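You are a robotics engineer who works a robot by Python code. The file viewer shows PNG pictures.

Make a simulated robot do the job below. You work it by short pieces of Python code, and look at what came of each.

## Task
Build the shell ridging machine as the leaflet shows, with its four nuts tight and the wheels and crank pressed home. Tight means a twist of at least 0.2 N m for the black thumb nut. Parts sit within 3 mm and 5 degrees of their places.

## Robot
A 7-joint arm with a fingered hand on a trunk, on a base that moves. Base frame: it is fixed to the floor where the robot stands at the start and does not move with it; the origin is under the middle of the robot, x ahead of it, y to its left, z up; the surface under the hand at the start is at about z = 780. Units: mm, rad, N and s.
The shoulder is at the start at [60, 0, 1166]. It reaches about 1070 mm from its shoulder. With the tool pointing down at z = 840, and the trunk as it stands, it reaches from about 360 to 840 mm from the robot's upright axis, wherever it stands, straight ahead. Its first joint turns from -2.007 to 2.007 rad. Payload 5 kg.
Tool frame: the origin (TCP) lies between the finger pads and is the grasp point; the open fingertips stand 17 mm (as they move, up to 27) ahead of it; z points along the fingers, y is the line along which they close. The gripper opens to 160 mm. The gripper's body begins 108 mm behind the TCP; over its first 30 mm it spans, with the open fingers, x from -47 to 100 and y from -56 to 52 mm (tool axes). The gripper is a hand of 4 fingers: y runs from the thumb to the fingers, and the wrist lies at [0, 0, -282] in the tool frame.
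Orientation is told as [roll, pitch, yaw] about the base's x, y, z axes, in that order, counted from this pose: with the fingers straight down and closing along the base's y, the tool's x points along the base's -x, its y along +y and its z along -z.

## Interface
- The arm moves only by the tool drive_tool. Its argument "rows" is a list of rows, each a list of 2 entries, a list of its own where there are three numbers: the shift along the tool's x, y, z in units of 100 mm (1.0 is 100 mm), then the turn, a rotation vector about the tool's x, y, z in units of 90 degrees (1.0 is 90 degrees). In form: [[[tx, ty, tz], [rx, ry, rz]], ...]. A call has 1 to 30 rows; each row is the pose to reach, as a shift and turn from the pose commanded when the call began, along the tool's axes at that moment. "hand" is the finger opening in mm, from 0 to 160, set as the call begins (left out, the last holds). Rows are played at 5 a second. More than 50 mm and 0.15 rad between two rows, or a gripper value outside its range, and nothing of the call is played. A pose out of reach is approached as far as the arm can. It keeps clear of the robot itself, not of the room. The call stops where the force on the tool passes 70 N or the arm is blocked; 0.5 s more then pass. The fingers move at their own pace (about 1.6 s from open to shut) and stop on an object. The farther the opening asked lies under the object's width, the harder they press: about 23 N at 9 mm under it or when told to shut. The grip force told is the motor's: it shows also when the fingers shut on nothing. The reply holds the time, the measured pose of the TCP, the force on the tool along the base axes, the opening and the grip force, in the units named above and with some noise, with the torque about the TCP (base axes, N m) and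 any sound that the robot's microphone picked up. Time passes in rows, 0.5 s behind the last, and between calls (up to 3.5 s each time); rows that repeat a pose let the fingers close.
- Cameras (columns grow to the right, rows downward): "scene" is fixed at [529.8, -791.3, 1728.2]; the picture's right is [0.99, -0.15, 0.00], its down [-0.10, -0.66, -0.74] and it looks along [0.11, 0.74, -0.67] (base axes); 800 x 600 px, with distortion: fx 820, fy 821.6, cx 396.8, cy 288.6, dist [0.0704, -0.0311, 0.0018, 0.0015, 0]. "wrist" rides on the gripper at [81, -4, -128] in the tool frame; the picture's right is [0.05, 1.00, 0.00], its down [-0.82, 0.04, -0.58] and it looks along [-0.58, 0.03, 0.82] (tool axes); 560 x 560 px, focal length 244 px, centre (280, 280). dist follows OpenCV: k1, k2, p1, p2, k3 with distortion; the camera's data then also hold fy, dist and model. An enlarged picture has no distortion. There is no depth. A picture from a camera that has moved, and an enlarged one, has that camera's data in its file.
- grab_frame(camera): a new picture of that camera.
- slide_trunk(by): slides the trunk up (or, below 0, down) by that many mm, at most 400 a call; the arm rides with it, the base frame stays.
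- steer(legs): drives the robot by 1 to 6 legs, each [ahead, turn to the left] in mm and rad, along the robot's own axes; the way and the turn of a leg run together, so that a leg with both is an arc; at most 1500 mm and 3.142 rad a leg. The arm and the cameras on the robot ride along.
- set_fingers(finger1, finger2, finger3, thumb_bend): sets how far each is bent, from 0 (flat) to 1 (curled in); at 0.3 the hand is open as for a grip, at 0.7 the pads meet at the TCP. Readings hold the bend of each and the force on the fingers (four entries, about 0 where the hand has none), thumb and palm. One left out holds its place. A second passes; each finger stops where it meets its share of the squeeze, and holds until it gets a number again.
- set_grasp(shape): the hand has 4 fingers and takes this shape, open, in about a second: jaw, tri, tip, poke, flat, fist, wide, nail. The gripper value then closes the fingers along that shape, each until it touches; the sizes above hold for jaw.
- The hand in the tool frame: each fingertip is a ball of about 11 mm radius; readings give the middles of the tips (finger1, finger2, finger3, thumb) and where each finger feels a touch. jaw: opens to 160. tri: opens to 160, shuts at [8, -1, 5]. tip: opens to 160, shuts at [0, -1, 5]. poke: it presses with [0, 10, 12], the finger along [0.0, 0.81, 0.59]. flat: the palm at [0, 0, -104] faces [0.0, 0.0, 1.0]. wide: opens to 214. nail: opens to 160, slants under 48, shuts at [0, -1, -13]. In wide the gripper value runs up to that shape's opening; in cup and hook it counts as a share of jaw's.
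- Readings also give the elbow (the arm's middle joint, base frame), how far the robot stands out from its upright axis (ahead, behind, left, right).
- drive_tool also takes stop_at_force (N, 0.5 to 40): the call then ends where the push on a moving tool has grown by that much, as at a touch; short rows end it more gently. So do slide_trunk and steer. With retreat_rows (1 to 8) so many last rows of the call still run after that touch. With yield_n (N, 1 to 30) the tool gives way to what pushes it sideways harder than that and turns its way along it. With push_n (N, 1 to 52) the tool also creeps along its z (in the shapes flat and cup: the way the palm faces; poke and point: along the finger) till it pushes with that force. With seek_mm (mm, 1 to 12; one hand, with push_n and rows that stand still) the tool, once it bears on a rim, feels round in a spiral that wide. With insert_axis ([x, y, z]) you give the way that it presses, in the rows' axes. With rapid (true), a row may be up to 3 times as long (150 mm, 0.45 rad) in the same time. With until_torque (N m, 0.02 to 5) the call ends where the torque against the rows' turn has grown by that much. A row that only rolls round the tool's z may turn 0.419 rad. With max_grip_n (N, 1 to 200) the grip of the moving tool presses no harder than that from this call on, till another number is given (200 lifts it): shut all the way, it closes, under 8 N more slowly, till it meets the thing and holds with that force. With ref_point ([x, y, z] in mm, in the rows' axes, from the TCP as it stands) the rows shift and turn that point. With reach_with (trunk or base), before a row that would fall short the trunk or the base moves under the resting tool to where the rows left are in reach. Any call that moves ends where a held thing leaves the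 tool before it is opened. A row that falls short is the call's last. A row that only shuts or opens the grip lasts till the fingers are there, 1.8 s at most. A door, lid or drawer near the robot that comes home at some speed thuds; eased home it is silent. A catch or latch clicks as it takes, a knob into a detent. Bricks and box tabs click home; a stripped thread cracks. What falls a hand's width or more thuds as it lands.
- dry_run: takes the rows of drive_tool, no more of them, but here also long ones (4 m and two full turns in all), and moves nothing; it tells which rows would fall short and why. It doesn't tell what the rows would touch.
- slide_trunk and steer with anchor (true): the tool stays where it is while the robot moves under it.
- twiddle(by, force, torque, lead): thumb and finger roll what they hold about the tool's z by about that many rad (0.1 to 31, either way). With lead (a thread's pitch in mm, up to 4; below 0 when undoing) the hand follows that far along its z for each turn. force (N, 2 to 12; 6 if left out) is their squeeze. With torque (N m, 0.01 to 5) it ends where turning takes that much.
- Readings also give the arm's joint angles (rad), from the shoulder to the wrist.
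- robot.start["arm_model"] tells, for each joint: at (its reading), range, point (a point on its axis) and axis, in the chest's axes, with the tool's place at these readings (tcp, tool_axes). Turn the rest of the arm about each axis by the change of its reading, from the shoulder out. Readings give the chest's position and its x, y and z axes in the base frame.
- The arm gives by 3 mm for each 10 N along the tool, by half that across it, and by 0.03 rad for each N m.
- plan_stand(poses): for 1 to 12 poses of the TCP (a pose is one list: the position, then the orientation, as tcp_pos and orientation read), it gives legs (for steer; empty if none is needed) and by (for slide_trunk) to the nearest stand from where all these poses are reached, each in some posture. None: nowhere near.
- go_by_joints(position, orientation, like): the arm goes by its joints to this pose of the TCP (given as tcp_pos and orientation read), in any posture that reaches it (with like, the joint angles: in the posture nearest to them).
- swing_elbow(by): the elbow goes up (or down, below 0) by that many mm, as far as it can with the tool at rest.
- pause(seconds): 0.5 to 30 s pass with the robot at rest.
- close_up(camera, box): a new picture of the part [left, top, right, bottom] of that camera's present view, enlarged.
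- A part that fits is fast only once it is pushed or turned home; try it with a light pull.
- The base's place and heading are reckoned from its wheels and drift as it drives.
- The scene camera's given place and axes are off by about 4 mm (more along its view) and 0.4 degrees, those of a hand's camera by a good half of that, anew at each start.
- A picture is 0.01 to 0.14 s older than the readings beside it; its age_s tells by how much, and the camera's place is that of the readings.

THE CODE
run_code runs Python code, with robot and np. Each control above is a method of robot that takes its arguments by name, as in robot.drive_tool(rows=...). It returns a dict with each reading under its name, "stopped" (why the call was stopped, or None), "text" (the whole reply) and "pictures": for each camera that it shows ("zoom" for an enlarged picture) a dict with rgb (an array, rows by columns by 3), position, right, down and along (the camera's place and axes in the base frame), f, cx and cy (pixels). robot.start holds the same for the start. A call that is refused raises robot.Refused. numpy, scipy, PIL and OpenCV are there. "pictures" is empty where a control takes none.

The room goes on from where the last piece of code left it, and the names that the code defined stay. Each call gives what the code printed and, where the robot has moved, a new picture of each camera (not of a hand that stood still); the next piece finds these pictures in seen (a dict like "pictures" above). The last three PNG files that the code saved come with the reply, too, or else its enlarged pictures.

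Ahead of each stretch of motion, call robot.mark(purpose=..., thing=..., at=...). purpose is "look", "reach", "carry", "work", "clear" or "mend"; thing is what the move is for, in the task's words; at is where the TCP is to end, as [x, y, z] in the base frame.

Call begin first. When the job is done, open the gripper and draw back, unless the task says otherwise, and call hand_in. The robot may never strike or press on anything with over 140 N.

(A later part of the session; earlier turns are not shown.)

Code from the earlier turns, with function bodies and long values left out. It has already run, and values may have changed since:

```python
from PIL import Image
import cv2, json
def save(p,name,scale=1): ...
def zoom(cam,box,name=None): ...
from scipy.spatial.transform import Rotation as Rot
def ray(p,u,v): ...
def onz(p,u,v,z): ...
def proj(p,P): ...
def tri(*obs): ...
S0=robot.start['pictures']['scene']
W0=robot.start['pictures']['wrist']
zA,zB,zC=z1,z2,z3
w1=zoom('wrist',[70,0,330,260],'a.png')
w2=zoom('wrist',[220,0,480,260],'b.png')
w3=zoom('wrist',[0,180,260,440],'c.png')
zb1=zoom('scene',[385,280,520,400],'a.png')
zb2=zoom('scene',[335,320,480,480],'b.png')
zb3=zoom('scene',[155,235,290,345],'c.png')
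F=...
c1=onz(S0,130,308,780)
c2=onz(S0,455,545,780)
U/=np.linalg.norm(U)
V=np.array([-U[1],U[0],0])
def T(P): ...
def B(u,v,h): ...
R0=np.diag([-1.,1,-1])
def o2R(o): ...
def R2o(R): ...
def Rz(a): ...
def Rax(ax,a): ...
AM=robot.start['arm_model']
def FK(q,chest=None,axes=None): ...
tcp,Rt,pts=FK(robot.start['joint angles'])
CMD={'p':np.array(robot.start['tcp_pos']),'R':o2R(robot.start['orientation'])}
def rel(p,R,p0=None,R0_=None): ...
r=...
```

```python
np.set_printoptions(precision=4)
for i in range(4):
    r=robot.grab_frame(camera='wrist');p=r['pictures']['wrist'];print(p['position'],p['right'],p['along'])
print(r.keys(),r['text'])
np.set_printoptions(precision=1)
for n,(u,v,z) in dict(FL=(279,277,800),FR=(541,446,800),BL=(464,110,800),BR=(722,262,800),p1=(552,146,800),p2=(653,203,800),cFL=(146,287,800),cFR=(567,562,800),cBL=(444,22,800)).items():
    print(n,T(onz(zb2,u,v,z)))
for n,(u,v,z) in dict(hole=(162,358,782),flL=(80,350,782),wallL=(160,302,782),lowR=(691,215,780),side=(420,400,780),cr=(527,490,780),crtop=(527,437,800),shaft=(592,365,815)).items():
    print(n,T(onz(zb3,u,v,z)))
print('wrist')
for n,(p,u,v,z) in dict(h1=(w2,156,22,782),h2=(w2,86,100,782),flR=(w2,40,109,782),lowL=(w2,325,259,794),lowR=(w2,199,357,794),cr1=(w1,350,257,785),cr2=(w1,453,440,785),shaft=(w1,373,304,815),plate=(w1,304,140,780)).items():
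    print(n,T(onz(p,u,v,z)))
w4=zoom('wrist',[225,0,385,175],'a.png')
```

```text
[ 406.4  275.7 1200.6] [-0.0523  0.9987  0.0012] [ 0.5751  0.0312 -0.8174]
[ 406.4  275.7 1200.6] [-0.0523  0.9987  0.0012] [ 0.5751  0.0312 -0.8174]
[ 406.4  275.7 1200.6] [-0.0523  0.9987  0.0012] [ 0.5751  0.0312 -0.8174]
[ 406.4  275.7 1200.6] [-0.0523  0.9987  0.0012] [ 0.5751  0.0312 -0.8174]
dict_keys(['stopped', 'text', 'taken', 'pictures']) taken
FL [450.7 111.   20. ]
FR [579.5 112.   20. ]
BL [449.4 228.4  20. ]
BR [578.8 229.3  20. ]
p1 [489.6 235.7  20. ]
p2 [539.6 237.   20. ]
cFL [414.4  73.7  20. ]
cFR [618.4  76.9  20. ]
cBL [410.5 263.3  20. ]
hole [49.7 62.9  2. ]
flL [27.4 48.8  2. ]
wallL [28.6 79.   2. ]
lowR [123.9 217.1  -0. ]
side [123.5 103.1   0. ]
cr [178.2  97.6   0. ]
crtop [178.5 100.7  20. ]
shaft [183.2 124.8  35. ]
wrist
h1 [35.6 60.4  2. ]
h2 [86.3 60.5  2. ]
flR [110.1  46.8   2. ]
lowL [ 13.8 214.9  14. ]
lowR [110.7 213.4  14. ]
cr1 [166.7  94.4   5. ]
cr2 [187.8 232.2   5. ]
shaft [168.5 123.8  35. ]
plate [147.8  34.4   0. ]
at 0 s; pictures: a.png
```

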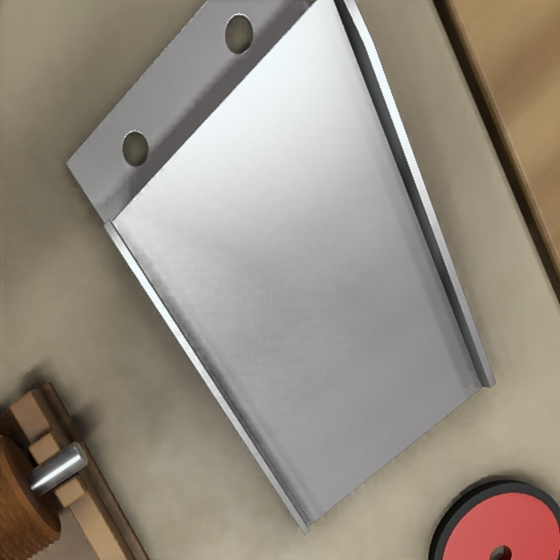

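```python
LAST={}
def show(r):
    p=np.array(r['tcp_pos']);o=np.array(r['orientation'])
    e=Rot.from_matrix(o2R(o)@CMD['R'].T).as_rotvec()
    print('t',r['time_s'],'stop:',r['stopped'],'| T',T(p),'meas-cmd',p-CMD['p'],np.round(np.degrees(e),2).tolist(),'| F',r['force'],r['ft_torque'],'| w',r['gripper_width'],r['gripper_force'],r['finger forces'])
    print('   q',r['joint angles'],'elbow',r['elbow'],'chest',r['chest position'])
    known=('time_s','tcp_pos','orientation','force','ft_torque','gripper_width','gripper_force','shape','bend','finger forces','fingertips','joint angles','elbow','trunk travel','robot x','stands out','chest')
    for l in r['text'].split('\n'):
        if not l.startswith(known): print('   >',l)
    LAST.clear();LAST.update(r)
def sync(r):
    CMD['p']=np.array(r['tcp_pos']);CMD['R']=o2R(r['orientation'])
def path(wps,v=38,w=0.13,blend=40,nmin=2):
    P=[CMD['p']]+[np.array(a[0],float) for a in wps];Rs=[CMD['R']]
    for a in wps: Rs.append(Rs[-1] if a[1] is None else a[1])
    n=len(P)-1
    rv=[Rot.from_matrix(Rs[i+1]@Rs[i].T).as_rotvec() for i in range(n)]
    L=[np.linalg.norm(P[i+1]-P[i]) for i in range(n)]
    def pose(s):
        i=min(int(s),n-1);f=s-i
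        p=P[i]+(P[i+1]-P[i])*f;R=Rot.from_rotvec(rv[i]*f).as_matrix()@Rs[i]
        k=int(round(s))
        if 0<k<n and blend>0:
            a=min(0.5,blend/max(L[k-1],1e-6));b=min(0.5,blend/max(L[k],1e-6))
            if k-a<s<k+b:
                t=0.5*(s-(k-a))/a if s<k else 0.5+0.5*(s-k)/b
                A=P[k]+(P[k-1]-P[k])*a;C=P[k]+(P[k+1]-P[k])*b
                p=(1-t)**2*A+2*t*(1-t)*P[k]+t*t*C
        return p,R
    ss=np.linspace(0,n,200*n+1);ps=[pose(s) for s in ss]
    d=[0]+[max(np.linalg.norm(ps[i+1][0]-ps[i][0])/v,np.linalg.norm(rv[min(int(ss[i]+1e-9),n-1)])/200/w,1e-9) for i in range(len(ss)-1)]
    c=np.cumsum(d);N=max(nmin,int(np.ceil(c[-1]+2)))
    wt=np.ones(N)
    if N>=5: wt[0]=wt[-1]=0.3;wt[1]=wt[-2]=0.7
    elif N>=3: wt[0]=wt[-1]=0.5
    fr=np.cumsum(wt)/wt.sum()
    return [pose(np.interp(f*c[-1],c,ss)) for f in fr]
def play(poses,**kw):
    while poses:
        n=len(poses) if len(poses)<=30 else min(30,(len(poses)+1)//2)
        part,poses=poses[:n],poses[n:]
        r=robot.drive_tool(rows=[rel(p,R) for p,R in part],**kw)
        if r['stopped'] or 'push_n' in kw or 'yield_n' in kw:
            sync(r);show(r);return r
        CMD['p'],CMD['R']=np.array(part[-1][0]),part[-1][1]
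        kw.pop('hand',None)
    show(r);return r
def go(*wps,v=38,w=0.13,blend=40,hold=0,nmin=2,**kw):
    ps=path(list(wps),v,w,blend,nmin);ps+= [ps[-1]]*hold
    return play(ps,**kw)
def dry(*wps,**k):
    ps=path(list(wps),**k);st=max(1,int(np.ceil(len(ps)/29)))
    print(len(ps),robot.dry_run(rows=[rel(p,R) for p,R in ps[::-1][::st][::-1]])['text'].split('fingertips')[0])
YAW0=np.arctan2(V[1],V[0])
def RT(deg=0): return Rz(YAW0+np.radians(deg))@R0   # deg=0: camera on the front side, closing along U
def mark(purpose,thing,at): robot.mark(purpose=purpose,thing=thing,at=[round(float(a),1) for a in at])
mark('reach','chute',B(61.5,127,16))
r=go((B(61.5,127,125),RT(0)),hand=116)
print(r['fingertips'],r['pictures'].keys())
```

```text
t 2.8 stop: None | T [ 61.6 126.5 122.5] meas-cmd [-0.3 -0.4 -2.5] [-0.15, 0.17, 0.08] | F [0.4, 0.4, -0.9] [-0.03, 0.0, 0.01] | w 115.7 0.0 [0.1, 0.0, 0.0, 0.1, 0.1, 0.0]
   q [-0.412, 0.487, 0.41, 2.135, -0.518, 0.682, -1.395] elbow [247.2, 100.9, 1490.2] chest [0.6, 0.2, 1169.0]
   > joints allow a turn about the tool's z of: [6.283, -1.92]
[[30.2, 67.8, 7.4], [0.5, 68.7, 7.4], [-29.7, 68.3, 6.9], [0.1, -70.4, 4.0]] dict_keys([])
at 3 s; pictures: scene, wrist
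```

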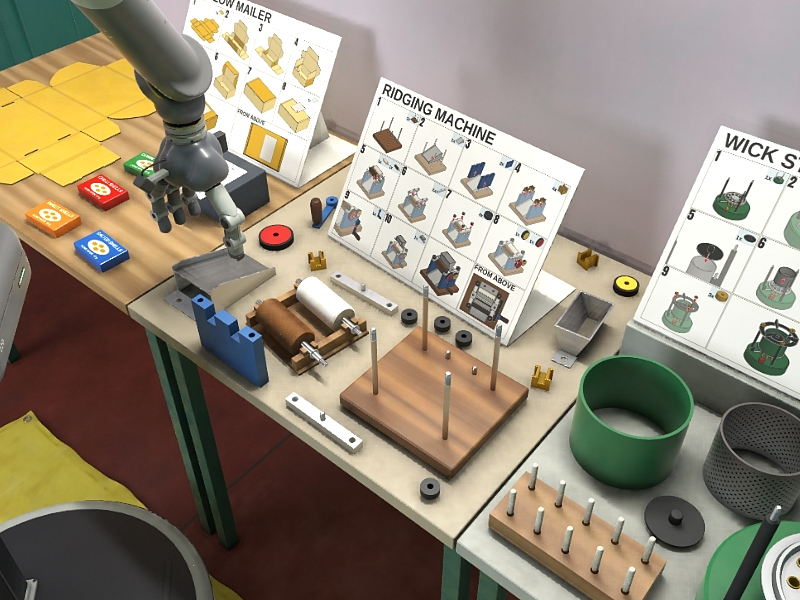

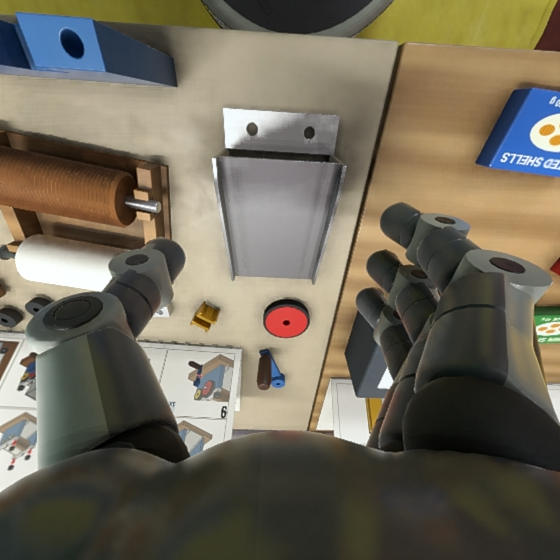

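```python
r1=dict(LAST);W1=seen['wrist']
h1=zoom('scene',[120,110,280,270],'a.png')
x1=zoom('wrist',[200,90,400,290],'b.png')
x2=zoom('wrist',[170,270,330,430],'c.png')
print(W1['position'],W1['along'],r1['tcp_pos'],r1['orientation'])
```

```text
[ 319.6  254.8 1032.6] [ 0.4  0.4 -0.8] [377.8, 309.7, 902.5] [0.0, 0.004, 0.717]
at 3 s; pictures: a.png, b.png, c.png
```

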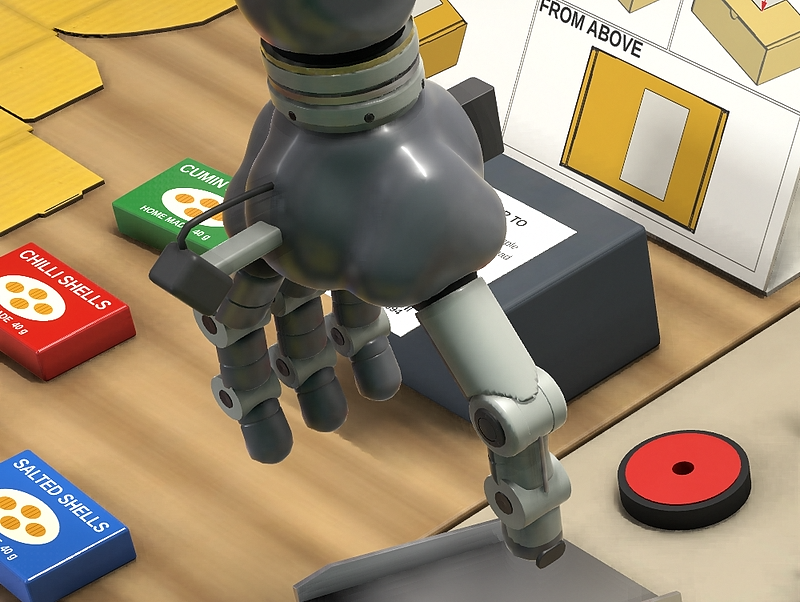

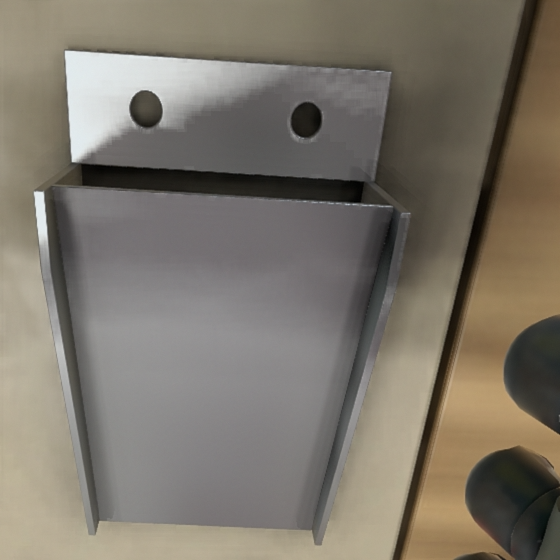

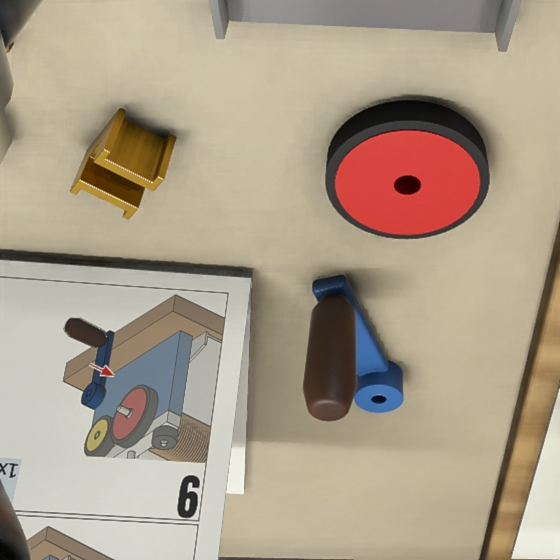

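```python
x3=zoom('wrist',[0,0,240,240],'a.png')
x4=zoom('wrist',[0,180,220,400],'b.png')
x5=zoom('wrist',[340,160,560,380],'c.png')
```

```text
at 3 s; pictures: a.png, b.png, c.png
```

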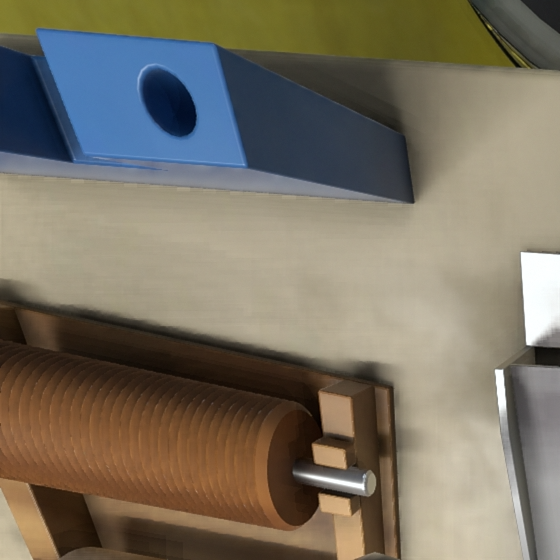

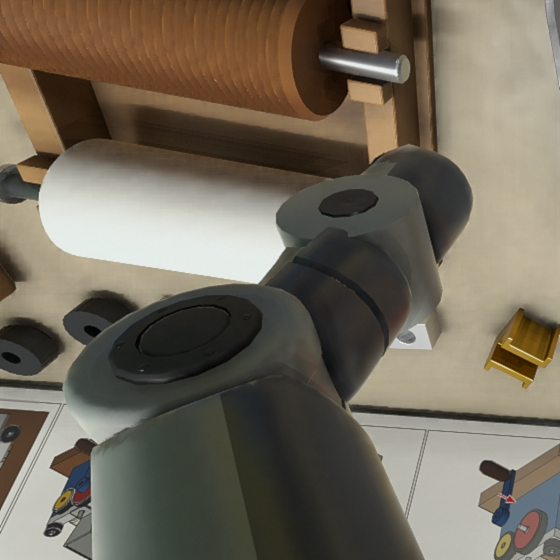

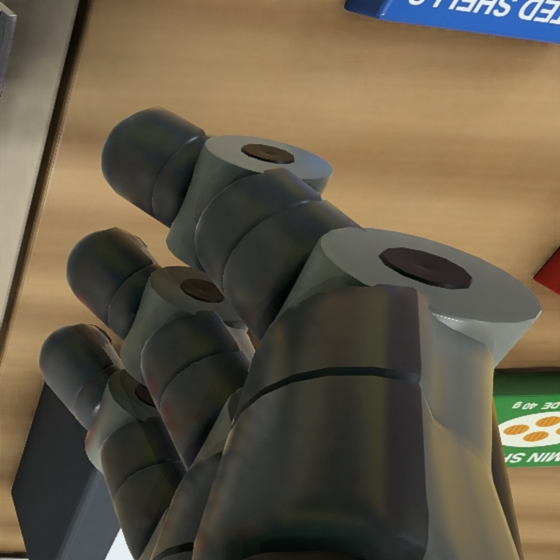

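```python
from scipy.optimize import least_squares
CAL={'s':np.zeros(6),'w':np.zeros(6)}
SPOS=np.array(S0['position'])
def kind(p): return 's' if np.linalg.norm(np.array(p['position'])-SPOS)<450 and p['position'][2]>1650 else 'w'
def vkey(p): return tuple(np.round(p['position'],1))
def corr(p,c=None,dv=None):
    if p.get('fixed'): return p
    c=CAL[kind(p)] if c is None else c
    if dv is not None: c=c+dv
    M=np.stack([p['right'],p['down'],p['along']],1).astype(float)
    u_,_,vt=np.linalg.svd(M);M=u_@vt
    M2=M@Rot.from_rotvec(c[3:]/1000).as_matrix()
    q=dict(p);q['position']=np.array(p['position'])+M@c[:3];q['right'],q['down'],q['along']=M2.T;q['fixed']=True
    return q
OBS=[];KNOWN={}
def ob(name,*L,s=1.2):
    for p,u,v in L: OBS.append((name,{k:a for k,a in p.items() if k!='rgb'},u,v,s))
def tips(r):
    R=o2R(r['orientation']);return np.array(r['tcp_pos'])+np.array(r['fingertips'])@R.T
PT={}
def bundle(extra=None,verbose=True):
    names=sorted({o[0] for o in OBS});views=sorted({vkey(o[1]) for o in OBS if kind(o[1])=='w'})
    X0=[]
    for n in names:
        L=[(corr(o[1]),o[2],o[3]) for o in OBS if o[0]==n]
        X0.append(KNOWN[n][0] if n in KNOWN else PT[n] if n in PT else tri(*L)[0] if len({vkey(l[0]) for l in L})>1 else onz(*L[0],790))
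    x0=np.r_[CAL['s'],CAL['w'],np.zeros(6*len(views)),np.ravel(X0)];nv=12+6*len(views)
    def res(x):
        P=dict(zip(names,x[nv:].reshape(-1,3)));out=[];cams={}
        for n,p,u,v,s in OBS:
            k=(vkey(p),p['f'],p['cx'],p['cy'])
            if k not in cams:
                if kind(p)=='s': cams[k]=corr(p,x[:6])
                else: i=views.index(vkey(p));cams[k]=corr(p,x[6:12],x[12+6*i:18+6*i])
            out+=list((proj(cams[k],P[n])-[u,v])/s)
        out+=list(x[:6]/[4,4,7,7,7,7])+list(x[6:12]/[2,2,3,4,4,4])+list(x[12:nv]/np.tile([.3,.3,.3,1,1,1],len(views)))
        for n,(X,s) in KNOWN.items():
            if n in P: out+=list((P[n]-X)/s)
        if extra: out+=list(extra(P))
        return np.array(out)
    s=least_squares(res,x0,loss='soft_l1',f_scale=1.5,x_scale='jac')
    CAL['s'],CAL['w']=s.x[:6],s.x[6:12];PT.update(zip(names,s.x[nv:].reshape(-1,3)))
    print('cal',CAL,'cost',s.cost,'views',s.x[12:nv].reshape(-1,6))
    rr=res(s.x)[:2*len(OBS)].reshape(-1,2)
    if verbose:
        for n in names: print(n,T(PT[n]),[round(float(np.linalg.norm(rr[i])),1) for i,o in enumerate(OBS) if o[0]==n])
for k in ['plateH1','plateH2','red','barF1','barF2','barFpin','barB1','barB2','nut1','nut2','nut3','nut4','crankhub']: ob(k,*F[k])
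ob('plateH1',(x3,168,101));ob('chL',(zb3,162,358),(w4,238,34),(x1,306,120));ob('chR',(w4,135,148),(x1,146,108))
ob('chFR',(w4,67,162),(x1,66,51));ob('chFL',(zb3,79,348),(x1,391,72));ob('red',(x2,407,185),(h1,683,468));ob('crankhub',(x2,379,399))
ob('brownEnd',(w4,80,452),(x4,404,68),s=2);ob('nut1',(x4,91,329),s=2);ob('nut2',(x4,10,357),s=2)
ob('plBot',(w1,304,140),(x3,413,202));ob('plFL',(w1,225,65),(x3,217,45),(zb3,228,353),s=2);ob('plBL',(w1,257,108),(x3,247,167),(zb3,277,323),s=2)
tp=tips(r1)
for i,(u,v) in enumerate([(268,440),(325,409),(379,378)]): ob('tip%d'%i,(h1,u,v),s=3);KNOWN['tip%d'%i]=(tp[i],0.6)
bundle()
def overlay(p,name,pts=(),circles=(),lines=(),spheres=(),scale=1):
    im=np.ascontiguousarray(np.asarray(p['rgb']).astype(np.uint8));c=corr(p)
    if scale!=1: im=cv2.resize(im,None,fx=scale,fy=scale,interpolation=cv2.INTER_CUBIC)
    f=lambda P:(((np.atleast_2d(proj(c,P))+0.5)*scale-0.5)*16).astype(np.int32)
    for P in pts:
        a=f(P)[0]
        for d in ([80,0],[0,80]): cv2.line(im,tuple(map(int,a-d)),tuple(map(int,a+d)),(255,0,255),1,cv2.LINE_AA,4)
    circles=list(circles)+[(P,np.array(P)-c['position'],r) for P,r in spheres]
    for P,n,r in circles:
        n=np.array(n,float)/np.linalg.norm(n);a=np.cross(n,[.3,.5,.81]);a/=np.linalg.norm(a);b=np.cross(n,a);t=np.linspace(0,2*np.pi,60)[:,None]
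        cv2.polylines(im,[f(np.array(P)+r*(a*np.cos(t)+b*np.sin(t)))],True,(0,255,0),1,cv2.LINE_AA,4)
    for L in lines: cv2.polylines(im,[f(np.array(L))],False,(0,255,255),1,cv2.LINE_AA,4)
    Image.fromarray(im).save(name)
overlay(x5,'a.png',spheres=[(t,11) for t in tp]);overlay(x4,'b.png',spheres=[(t,11) for t in tp]);overlay(h1,'c.png',spheres=[(t,11) for t in tp])
```

```text
cal {'s': array([-1.7,  1.1,  7.7,  3.1, -5.7,  3.3]), 'w': array([ 0.4, -0.9,  2.7, -1.8,  2.1, -1.1])} cost 9.271360814392214 views [[ 0.  -0.1  0.1  0.5  0.7 -0.4]
 [-0.   0.1 -0.  -0.7 -0.5  0.4]]
barB1 [209.1 273.2  12.6] [0.2, 0.2]
barB2 [326.2 273.8  12.2] [0.6, 0.9]
barF1 [351.5  29.3  12.8] [0.0, 0.1]
barF2 [468.1  28.3  12.6] [0.4, 0.6]
barFpin [408.6  29.9  23.3] [0.3, 0.3]
brownEnd [170.  125.5  30.5] [0.4, 0.3]
chFL [13.2 49.   0.7] [0.2, 0.2]
chFR [110.9  49.1   1.5] [0.2, 0.1]
chL [37.4 62.5  1.3] [0.5, 0.4, 0.6]
chR [87.3 62.3  0.9] [0.1, 0.0]
crankhub [ 45.7 428.2  12.9] [0.1, 0.2, 0.1]
nut1 [366.2 276.3  14.1] [0.4, 1.5, 1.2]
nut2 [418.9 297.8  13.4] [0.2, 1.1, 0.5]
nut3 [465.1 294.1  13.4] [0.3, 0.5]
nut4 [599.1  38.6  13. ] [0.4, 0.6]
plBL [147.7  37.2  97.5] [0.8, 0.2, 0.2]
plBot [148.3  36.7  -2.5] [0.5, 0.2]
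plFL [147.2  19.8  97.7] [0.5, 0.4, 0.4]
plateH1 [159.1  28.1  98.3] [0.2, 0.4, 0.1]
plateH2 [275.6  27.1  98.4] [0.4, 0.7]
red [ 42.3 283.2  13. ] [0.2, 0.2, 0.2, 0.3]
tip0 [ -6.3  96.1 115.4] [0.9]
tip1 [ -7.  126.  115.1] [0.5]
tip2 [ -6.7 156.2 115.5] [0.5]
at 3 s; pictures: a.png, b.png, c.png
```

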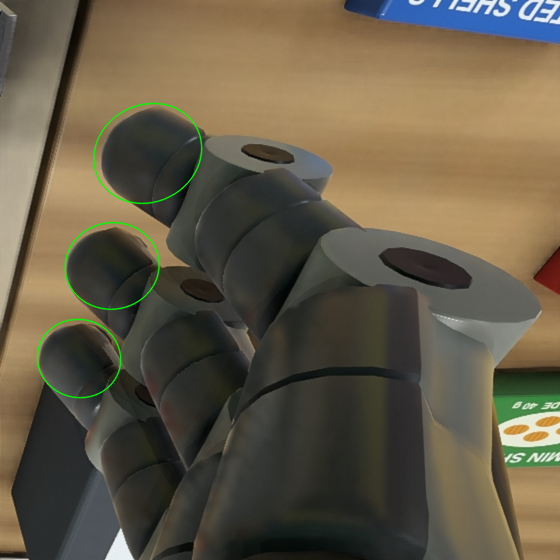

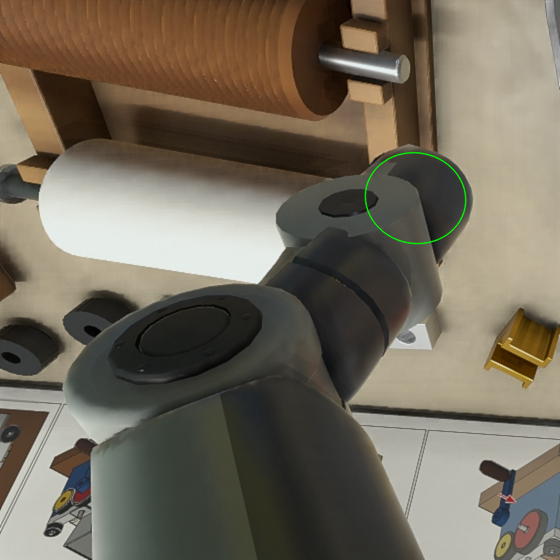

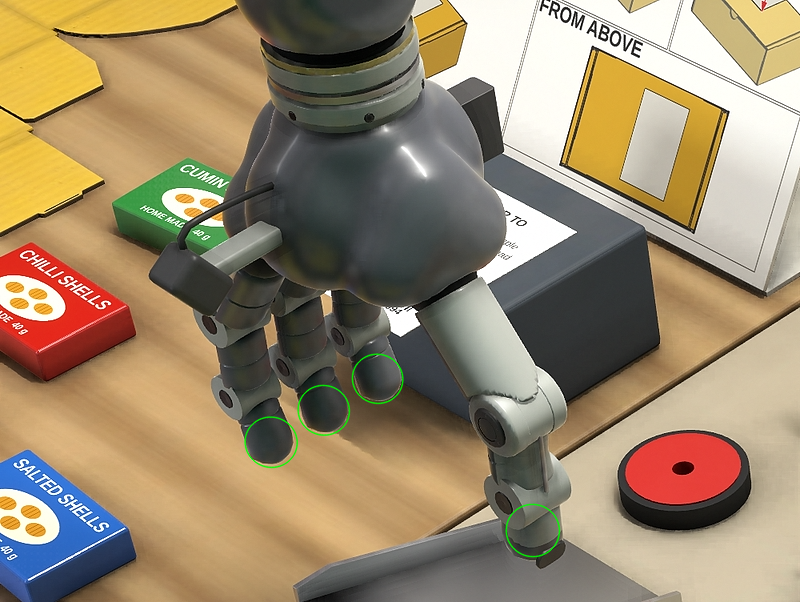

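```python
def TR(*L):
    X,e=tri(*[(corr(p),u,v) for p,u,v in L]);return X,e
def OZ(p,u,v,h): return T(onz(corr(p),u,v,780+h))
def intool(X,r): return o2R(r['orientation']).T@(X-np.array(r['tcp_pos']))
for n,L in dict(thD=((x4,348,202),(h1,504,502)),thM=((x4,186,334),(h1,489,426)),f1D=((x5,267,153),(h1,226,396)),f1M=((x5,426,267),(h1,210,324))).items():
    X,e=TR(*L);print(n,intool(X,r1),e)
for n,L in dict(hiR=((x1,35,191),(w4,105,225),(zb3,333,309)),hiL=((x1,411,213),(zb3,123,169)),lowR=((x1,89,535),(w4,306,535),(zb3,687,179)),lowL=((x1,322,545),(w4,495,385),(zb3,478,54)),rodFR=((zb2,554,202),(w3,66,314))).items():
    X,e=TR(*L);print(n,T(X),e)
for n,(u,v,z) in dict(FL=(279,277,20),FR=(541,446,20),BL=(464,110,20),BR=(722,262,20),p1=(552,146,20),p2=(653,203,20),cFL=(146,287,20),cFR=(567,562,20),cBL=(444,22,20)).items():
    print(n,OZ(zb2,u,v,z),OZ(zb2,u,v,z+4))
for h in (150,155,160,165):
    print(h,OZ(zb2,271,33,h),OZ(zb2,554,202,h),OZ(zb1,267,25,h),OZ(zb1,636,224,h))
print('base corner',T(TR((zb2,146,287),(w3,259,60))[0]),T(TR((zb2,444,22),(w3,441,216))[0]),T(TR((zb2,464,110),(w3,378,222))[0]))
```

```text
thD [ 12.9 -72.1 -19.7] [0.02, 0.02]
thM [ 15.3 -74.4 -61.4] [0.12, 0.12]
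f1D [ 42.   74.7 -20.9] [0.1, 0.1]
f1M [ 40.4  76.3 -57. ] [0.06, 0.06]
hiR [111.3  79.   53.2] [0.48, 0.46, 0.21]
hiL [12.8 79.  53.9] [0.1, 0.1]
lowR [111.6 216.9  14.2] [0.47, 0.49, 0.22]
lowL [ 13.  216.4  14.9] [0.14, 0.56, 0.56]
rodFR [570.5 108.  155.5] [0.22, 0.22]
FL [440.6 109.1  20. ] [443.  106.6  24. ]
FR [569.3 109.8  20. ] [571.1 107.2  24. ]
BL [439.2 225.9  20. ] [441.5 222.8  24. ]
BR [568.4 226.4  20. ] [570.2 223.4  24. ]
p1 [479.3 233.   20. ] [481.5 230.   24. ]
p2 [529.3 234.2  20. ] [531.3 231.1  24. ]
cFL [404.3  72.   20. ] [406.8  69.6  24. ]
cFR [608.2  74.8  20. ] [609.9  72.4  24. ]
cBL [400.1 260.8  20. ] [402.7 257.6  24. ]
150 [438.4 111.8 150. ] [567.6 112.3 150. ] [437.1 228.8 150. ] [566.4 229.5 150. ]
155 [441.9 108.1 155. ] [570.3 108.6 155. ] [440.6 224.4 155. ] [569.1 225.  155. ]
160 [445.3 104.4 160. ] [572.9 104.9 160. ] [444.  219.9 160. ] [571.8 220.6 160. ]
165 [448.8 100.7 165. ] [575.6 101.1 165. ] [447.5 215.5 165. ] [574.4 216.1 165. ]
base corner [401.   72.7  15.8] [399.5 259.4  18.9] [442.9 222.8  26.2]
at 3 s; pictures: none, as the robot has not moved
```

```python
r=go((B(62.8,129,31),RT(0)),v=25)
r=go((CMD['p'],None),hand=80,max_grip_n=15,hold=3)
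print(r['fingertips'])
rg=dict(r)
```

```text
t 4.4 stop: None | T [ 63.  131.2  28.2] meas-cmd [ 1.8  1.2 -2.8] [-0.15, 0.17, 0.08] | F [0.2, -0.5, -1.2] [0.01, 0.02, 0.03] | w 115.8 0.0 [0.1, 0.1, 0.1, 0.0, 0.0, 0.0]
   q [-0.515, 0.702, 0.286, 2.101, -0.599, 0.469, -1.223] elbow [299.9, 146.4, 1436.5] chest [0.4, 0.1, 1169.0]
   > joints allow a turn about the tool's z of: [5.934, -2.094]
t 6.3 stop: None | T [ 63.  131.   28.4] meas-cmd [ 1.6  1.1 -2.6] [-0.07, 0.17, 0.08] | F [0.0, 1.5, 0.0] [0.05, 0.02, -0.03] | w 92.7 14.9 [5.6, 4.6, 3.5, 0.0, 13.2, 0.1]
   q [-0.513, 0.7, 0.286, 2.105, -0.599, 0.464, -1.223] elbow [297.3, 148.4, 1435.4] chest [0.5, 0.2, 1169.0]
   > mean force: [-0.11, 0.38, 0.29]
   > touch: [[30.8, 49.0, 6.8], [0.2, 47.5, 6.8], [-27.3, 47.0, 11.0], [-0.6, -51.0, 3.9]]
   > joints allow a turn about the tool's z of: [5.934, -2.094]
[[30.3, 57.9, 6.6], [-0.2, 57.6, 7.0], [-29.8, 54.1, 5.9], [-0.7, -61.1, 4.1]]
at 6 s; pictures: scene, wrist
```

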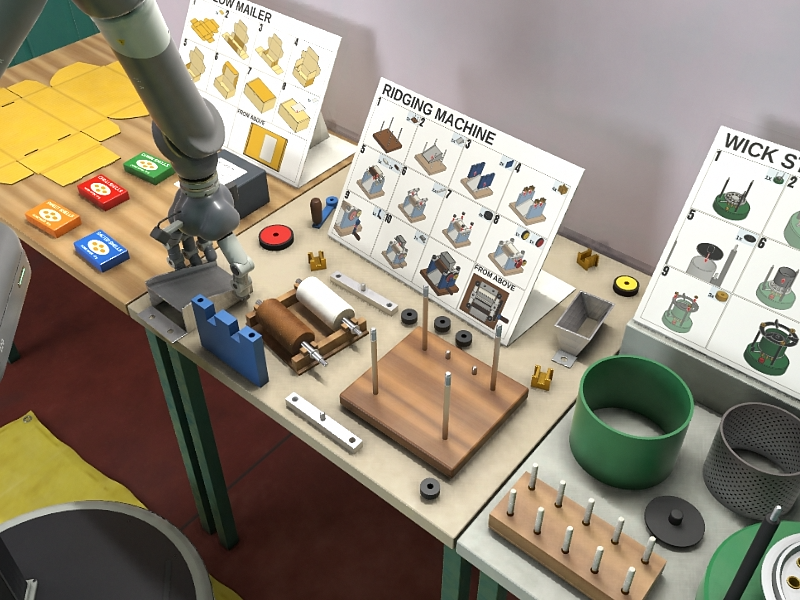

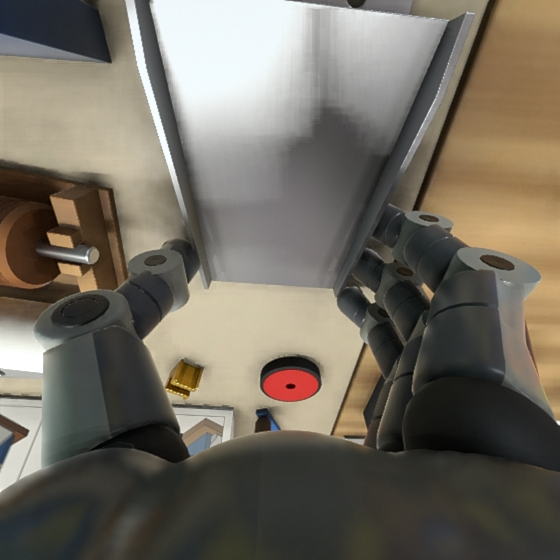

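```python
g1=zoom('scene',[125,220,285,360],'a.png')
g2=zoom('wrist',[110,0,490,380],'b.png')
```

```text
at 6 s; pictures: a.png, b.png
```

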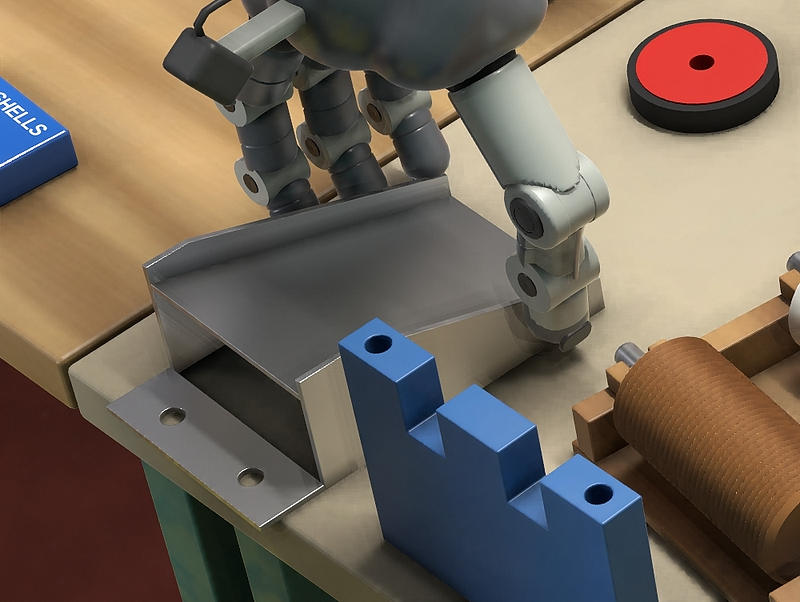

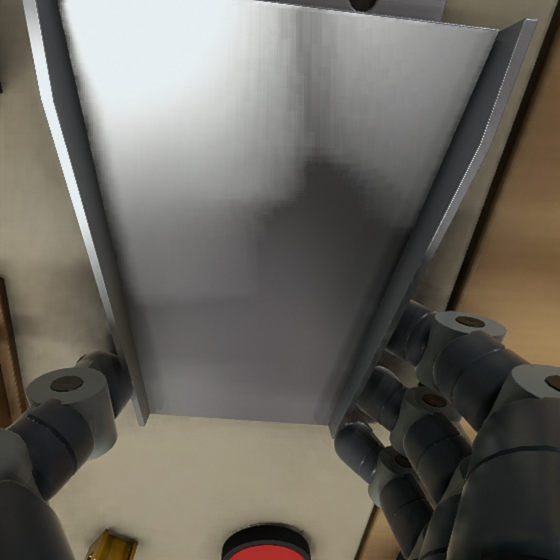

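```python
print('holes',OZ(g1,172,416,1.2),OZ(g1,250,477,1.2),'flange',OZ(g1,107,406,1),OZ(g1,262,527,1))
print('hiL',T(TR((g1,143,264),(g2,537,19))[0]),TR((g1,143,264),(g2,537,19))[1],'hiR',OZ(g1,301,382,53.5))
print('lowL',OZ(g1,445,175,14.5),'lowR',OZ(g2,138,427,14.5),OZ(g2,333,437,14.5))
print('red',OZ(g1,702,62,13),OZ(seen['wrist'],291,386,13),'plate',OZ(g1,378,344,98.3),OZ(g1,598,494,98.3))
print([T(t) for t in tips(rg)])
```

```text
holes [35.   8.4  1.2] [85.1  6.7  1.2] flange [10.9 -4.2  1. ] [109.7  -7.    1. ]
hiL [12.2 26.5 53.6] [1.12, 1.12] hiR [109.7  23.1  53.5]
lowL [ 17.7 162.4  14.5] lowR [115.8 161.1  14.5] [ 19.9 162.5  14.5]
red [ 42.3 283.4  13. ] [ 43.4 281.8  13. ] plate [159.3  27.9  98.3] [275.1  27.1  98.3]
[array([  5.1, 100.6,  21.9]), array([  5.4, 131.1,  21.5]), array([  8.8, 160.7,  22.5]), array([124.1, 131.7,  24.2])]
at 6 s; pictures: none, as the robot has not moved
```

```python
mark('mend','chute',B(61,74,24))
r=go((CMD['p'],None),hand=116,nmin=2)
r=go((B(60.8,72,27.5),RT(-2)),v=20)
Wc=robot.grab_frame(camera='wrist')['pictures']['wrist'];save(Wc,'a.png')
r=go((CMD['p'],None),hand=80,max_grip_n=6,hold=3)
print(r['fingertips'])
rg=dict(r)
```

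```text
t 8.1 stop: None | T [ 63.1 130.8  28.3] meas-cmd [ 1.6  0.9 -2.7] [-0.11, 0.13, 0.08] | F [0.2, -0.9, -0.4] [-0.01, -0.05, 0.05] | w 115.4 0.1 [0.0, 0.0, 0.1, 0.0, 0.0, 0.0]
   q [-0.515, 0.7, 0.284, 2.103, -0.599, 0.466, -1.222] elbow [295.7, 144.9, 1437.0] chest [0.5, 0.1, 1169.0]
   > mean force: [-0.02, 0.18, 0.05]
   > joints allow a turn about the tool's z of: [5.934, -2.094]
t 9.5 stop: None | T [59.8 72.8 26.5] meas-cmd [-0.1  1.3 -1. ] [0.04, 0.04, 0.19] | F [-0.7, 0.7, 0.2] [-0.03, 0.03, -0.03] | w 115.4 0.1 [0.1, 0.0, 0.0, 0.1, 0.0, 0.1]
   q [-0.567, 0.634, 0.23, 2.276, -0.59, 0.321, -1.089] elbow [274.6, 148.6, 1454.0] chest [0.5, 0.2, 1169.0]
   > joints allow a turn about the tool's z of: [5.934, -2.443]
t 11.3 stop: None | T [59.6 73.1 26.3] meas-cmd [ 0.   1.6 -1.2] [0.02, 0.16, 0.19] | F [0.4, -0.8, -0.5] [0.02, 0.04, 0.0] | w 92.7 6.4 [2.3, 2.1, 2.1, 0.0, 6.3, 0.1]
   q [-0.564, 0.635, 0.234, 2.274, -0.588, 0.323, -1.093] elbow [272.6, 147.3, 1454.9] chest [0.5, 0.1, 1169.0]
   > mean force: [0.07, 0.02, -0.06]
   > touch: [[30.0, 47.1, 5.6], [0.3, 47.3, 6.6], [-29.4, 46.8, 6.4], [0.7, -52.1, 4.2]]
   > joints allow a turn about the tool's z of: [5.934, -2.443]
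[[30.2, 56.5, 5.5], [0.0, 55.9, 6.3], [-29.9, 56.5, 5.7], [0.1, -63.1, 3.9]]
at 11 s; pictures: scene, wrist, a.png
```

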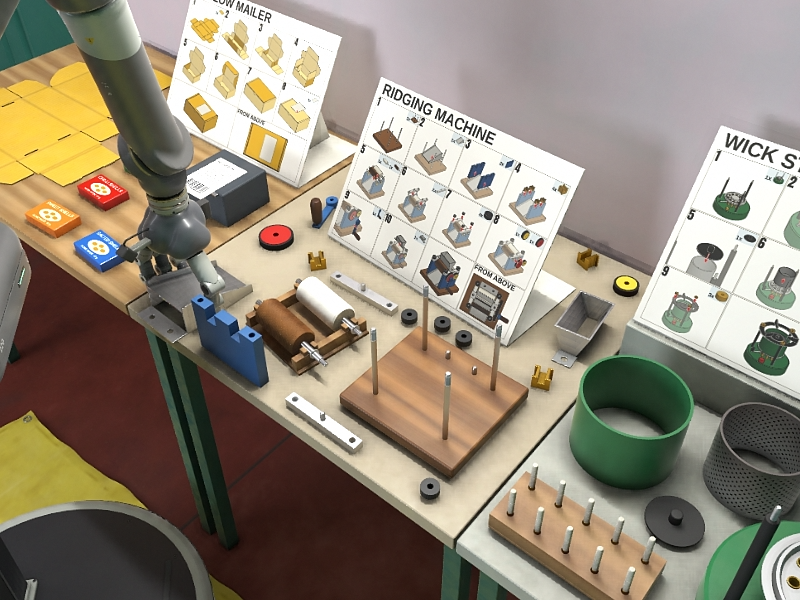

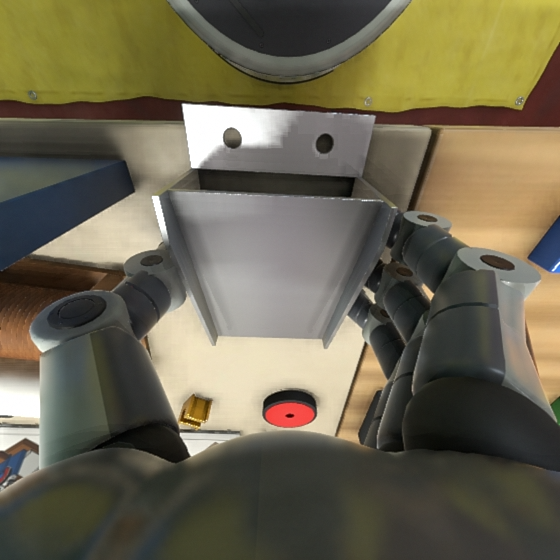

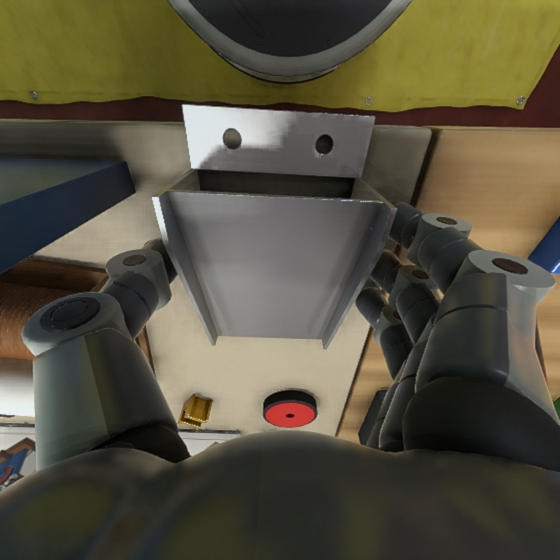

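```python
g3=zoom('wrist',[170,70,390,290])
mark('carry','chute',B(507,166,49))
wp=[(B(62,76,140),RT(-2)),(B(270,130,215),RT(-90)),(B(507,166,205),RT(-179.6))]
dry(*wp,w=0.145,v=45,blend=60)
r=go(*wp,w=0.145,v=45,blend=60,hand=80,max_grip_n=15)
r2=dict(r);print(r['fingertips'])
```

```text
26 every row is in reach

t 16.9 stop: None | T [507.5 168.  203.8] meas-cmd [ 1.8  0.9 -1.2] [0.29, 0.02, 0.28] | F [-0.3, -0.2, -2.5] [0.0, 0.03, -0.02] | w 91.9 15.3 [5.7, 5.0, 5.1, 0.0, 15.8, 0.0]
   q [-0.188, 0.735, -0.291, 1.395, -0.11, 1.229, 0.358] elbow [345.3, 41.1, 1426.7] chest [0.7, -0.1, 1169.4]
   > touch: [[29.7, 47.0, 6.2], [-0.2, 46.0, 6.3], [-29.9, 46.8, 5.8], [0.0, -51.5, 4.6]]
   > joints allow a turn about the tool's z of: [4.014, -3.84]
[[30.4, 55.0, 5.5], [0.3, 55.0, 7.3], [-30.7, 55.5, 5.5], [0.5, -61.6, 4.3]]
at 17 s; pictures: scene, wrist, 066_zoom.png
```

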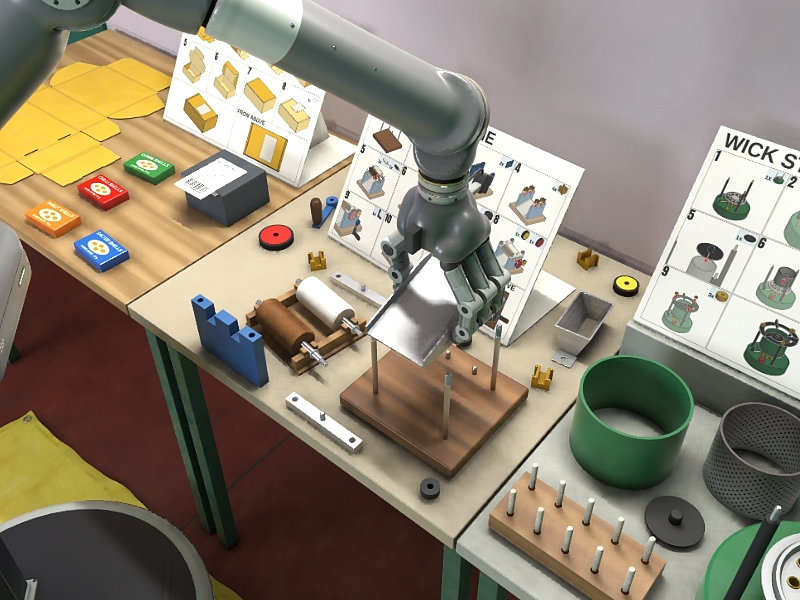

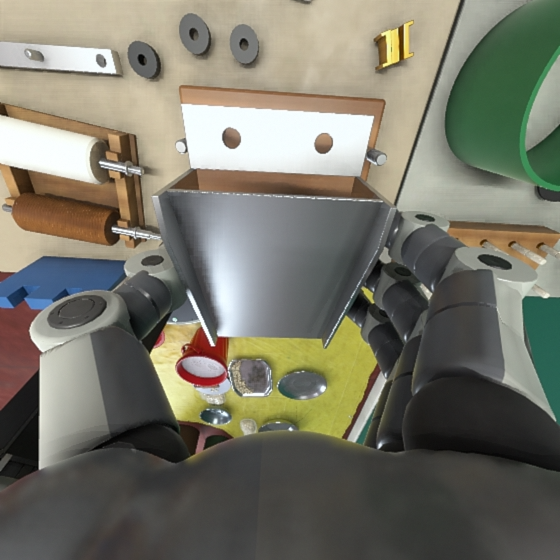

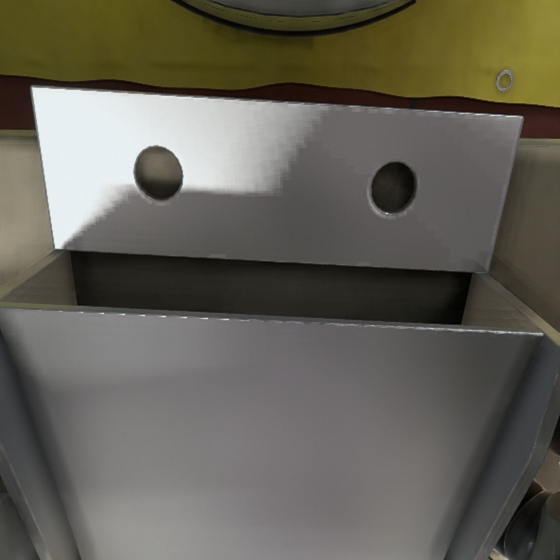

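```python
W2=seen['wrist']
y1=zoom('wrist',[165,10,395,240],'a.png')
y2=zoom('wrist',[0,10,240,250],'b.png')
y3=zoom('scene',[355,240,525,400],'c.png')
for n,(u,v) in dict(bucket=(212,340),tray=(250,378),bowl=(302,385),b2=(215,415),base=(180,320)).items(): print(n,OZ(W2,u,v,-780))
```

```text
bucket [  126.7 -1063.2  -780. ]
tray [  380.9 -1488.4  -780. ]
bowl [  797.7 -1557.2  -780. ]
b2 [   55.9 -2095.4  -780. ]
base [ -57.4 -887.2 -780. ]
at 17 s; pictures: a.png, b.png, c.png
```

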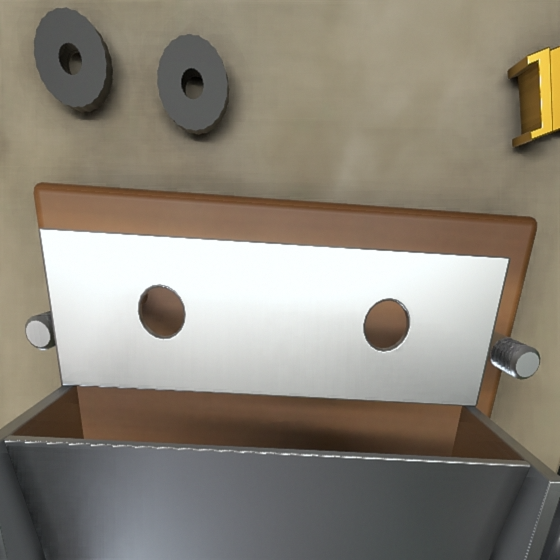

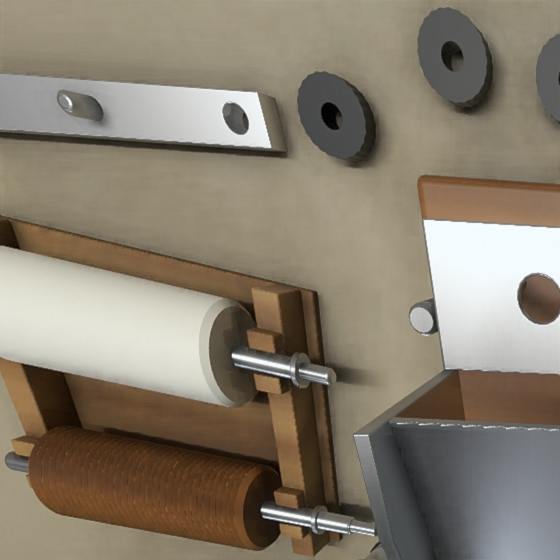

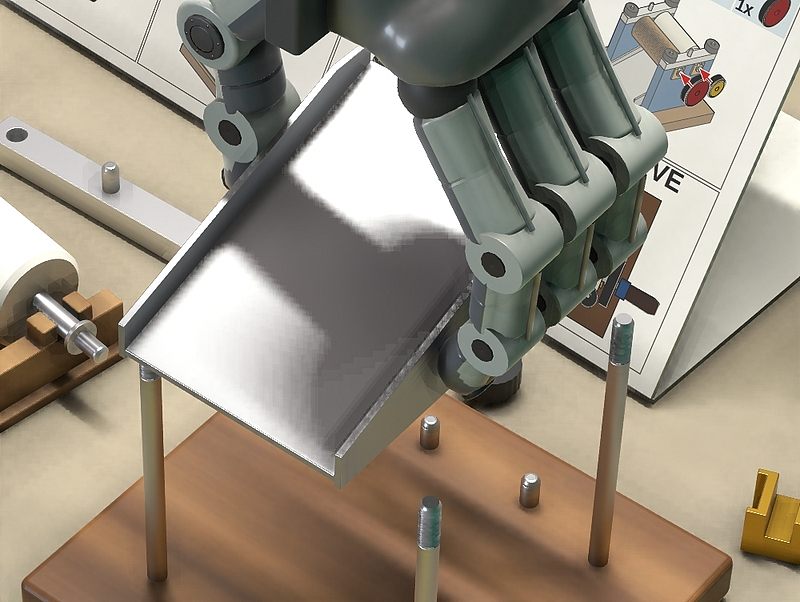

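```python
ob('nut2',(y1,70,58),(y2,452,57));ob('nut3',(y1,192,83));ob('nut1',(y2,331,115));ob('barB2',(y2,235,117))
ob('rodBL',(y1,38,333),(y2,422,319),(zb1,267,25));ob('rodBR',(y1,527,364),(zb1,636,224),(y3,624,320))
ob('rodFR',(zb2,554,202),(w3,66,314),s=1.5)
ob('barBpin',(y2,65,101),(zA,640,285),(w1,407,542),s=2)
ob('whiteTip',(y2,332,376),(zA,634,421),(w1,254,519),s=2)
bundle()
hL=intool(onz(corr(g3),158,173,781.2),rg);hR=intool(onz(corr(g3),394,187,781.2),rg);print('in tool',hL,hR)
zt=(hL[2]+hR[2])/2
def ontoolz(p,r,u,v,z):
    o,d=ray(corr(p),u,v);R=o2R(r['orientation']);o=R.T@(o-np.array(r['tcp_pos']));d=R.T@d
    return o+d*(z-o[2])/d[2]
def fromtool(x,r): return np.array(r['tcp_pos'])+o2R(r['orientation'])@np.array(x)
a=ontoolz(y1,r2,162,311,zt);b=ontoolz(y1,r2,387,324,zt);print(a,b,T(fromtool(a,r2)),T(fromtool(b,r2)))
for h in (33,34,35,36): print(h,OZ(zb1,378,358,h),OZ(zb1,512,436,h))
print(OZ(zb2,271,33,155.5))
```

```text
cal {'s': array([-0.5,  1.5,  5.7,  3.5, -5.9,  2.5]), 'w': array([ 0.1, -0.7,  2.7, -2.4,  2.8, -1.1])} cost 11.22777479359312 views [[ 0.  -0.1  0.1  0.6  0.6 -0.5]
 [ 0.   0.1 -0.1 -0.8 -0.4  0.3]
 [-0.  -0.   0.1 -0.  -0.   0.1]]
barB1 [209.4 273.9  12.4] [0.2, 0.3]
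barB2 [326.4 274.5  12.4] [0.8, 0.8, 0.3]
barBpin [268.2 273.8  25.6] [0.1, 0.2, 0.2]
barF1 [352.1  29.8  12.3] [0.0, 0.0]
barF2 [468.9  28.8  12.1] [0.4, 0.5]
barFpin [409.3  30.4  22.8] [0.3, 0.3]
brownEnd [170.3 126.   30.2] [0.4, 0.3]
chFL [13.2 49.2  0.2] [0.2, 0.1]
chFR [111.2  49.4   0.8] [0.2, 0.2]
chL [37.5 62.9  0.8] [0.6, 0.5, 0.6]
chR [87.5 62.7  0.3] [0.0, 0.0]
crankhub [ 45.7 429.1  12.8] [0.1, 0.2, 0.1]
nut1 [366.8 277.5  13.6] [0.5, 1.4, 1.4, 0.2]
nut2 [419.4 298.6  13.2] [0.5, 1.0, 0.4, 0.5, 0.7]
nut3 [465.8 294.9  13.3] [0.5, 0.5, 0.1]
nut4 [600.2  39.3  12.5] [0.4, 0.7]
plBL [148.   37.4  97.3] [0.8, 0.3, 0.2]
plBot [148.6  37.1  -3.2] [0.5, 0.2]
plFL [147.6  20.1  97.5] [0.5, 0.4, 0.3]
plateH1 [159.5  28.4  98.1] [0.1, 0.3, 0.1]
plateH2 [276.1  27.5  98.1] [0.4, 0.7]
red [ 42.3 283.9  12.8] [0.2, 0.2, 0.3, 0.3]
rodBL [442.  224.2 156.1] [0.3, 0.2, 0.1]
rodBR [570.6 225.2 155.6] [0.3, 0.6, 0.8]
rodFR [571.7 108.6 155.7] [0.2, 0.4]
tip0 [ -6.3  96.1 115.4] [0.8]
tip1 [ -7.  126.  115.1] [0.7]
tip2 [ -6.6 156.2 115.5] [0.7]
whiteTip [350.  178.9  31.6] [0.3, 0.3, 0.3]
in tool [ 64.1 -28.9  25.2] [64.2 21.3 25.3]
[ 65.8 -28.7  25.2] [66.  21.4 25.2] [478.  233.5 178.9] [528.  234.3 178.7]
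33 [478.5 236.3  33. ] [529.  236.4  33. ]
34 [479.1 235.5  34. ] [529.5 235.7  34. ]
35 [479.7 234.7  35. ] [530.  234.9  35. ]
36 [480.2 233.9  36. ] [530.5 234.1  36. ]
[443.  108.2 155.5]
at 17 s; pictures: none, as the robot has not moved
```

```python
r=go((B(510,166.5,170),RT(-179.8)),(B(510,166.5,72),RT(-179.8)),v=22)
r3=dict(r)
y4=zoom('wrist',[200,90,360,190],'a.png')
```

```text
t 19.0 stop: None | T [511.4 167.3  71.7] meas-cmd [ 1.5 -0.6 -0.3] [0.12, 0.03, 0.03] | F [0.4, -0.4, -2.2] [0.03, 0.01, 0.0] | w 91.9 14.7 [5.7, 5.0, 5.1, 0.0, 15.8, 0.0]
   q [-0.157, 0.925, -0.248, 1.417, 0.014, 0.972, 0.414] elbow [390.2, 41.8, 1367.2] chest [0.8, -0.0, 1169.4]
   > touch: [[30.0, 46.7, 5.9], [0.5, 47.6, 6.4], [-30.7, 47.1, 6.0], [0.4, -52.2, 4.1]]
   > joints allow a turn about the tool's z of: [3.491, -4.014]
at 19 s; pictures: scene, wrist, a.png
```

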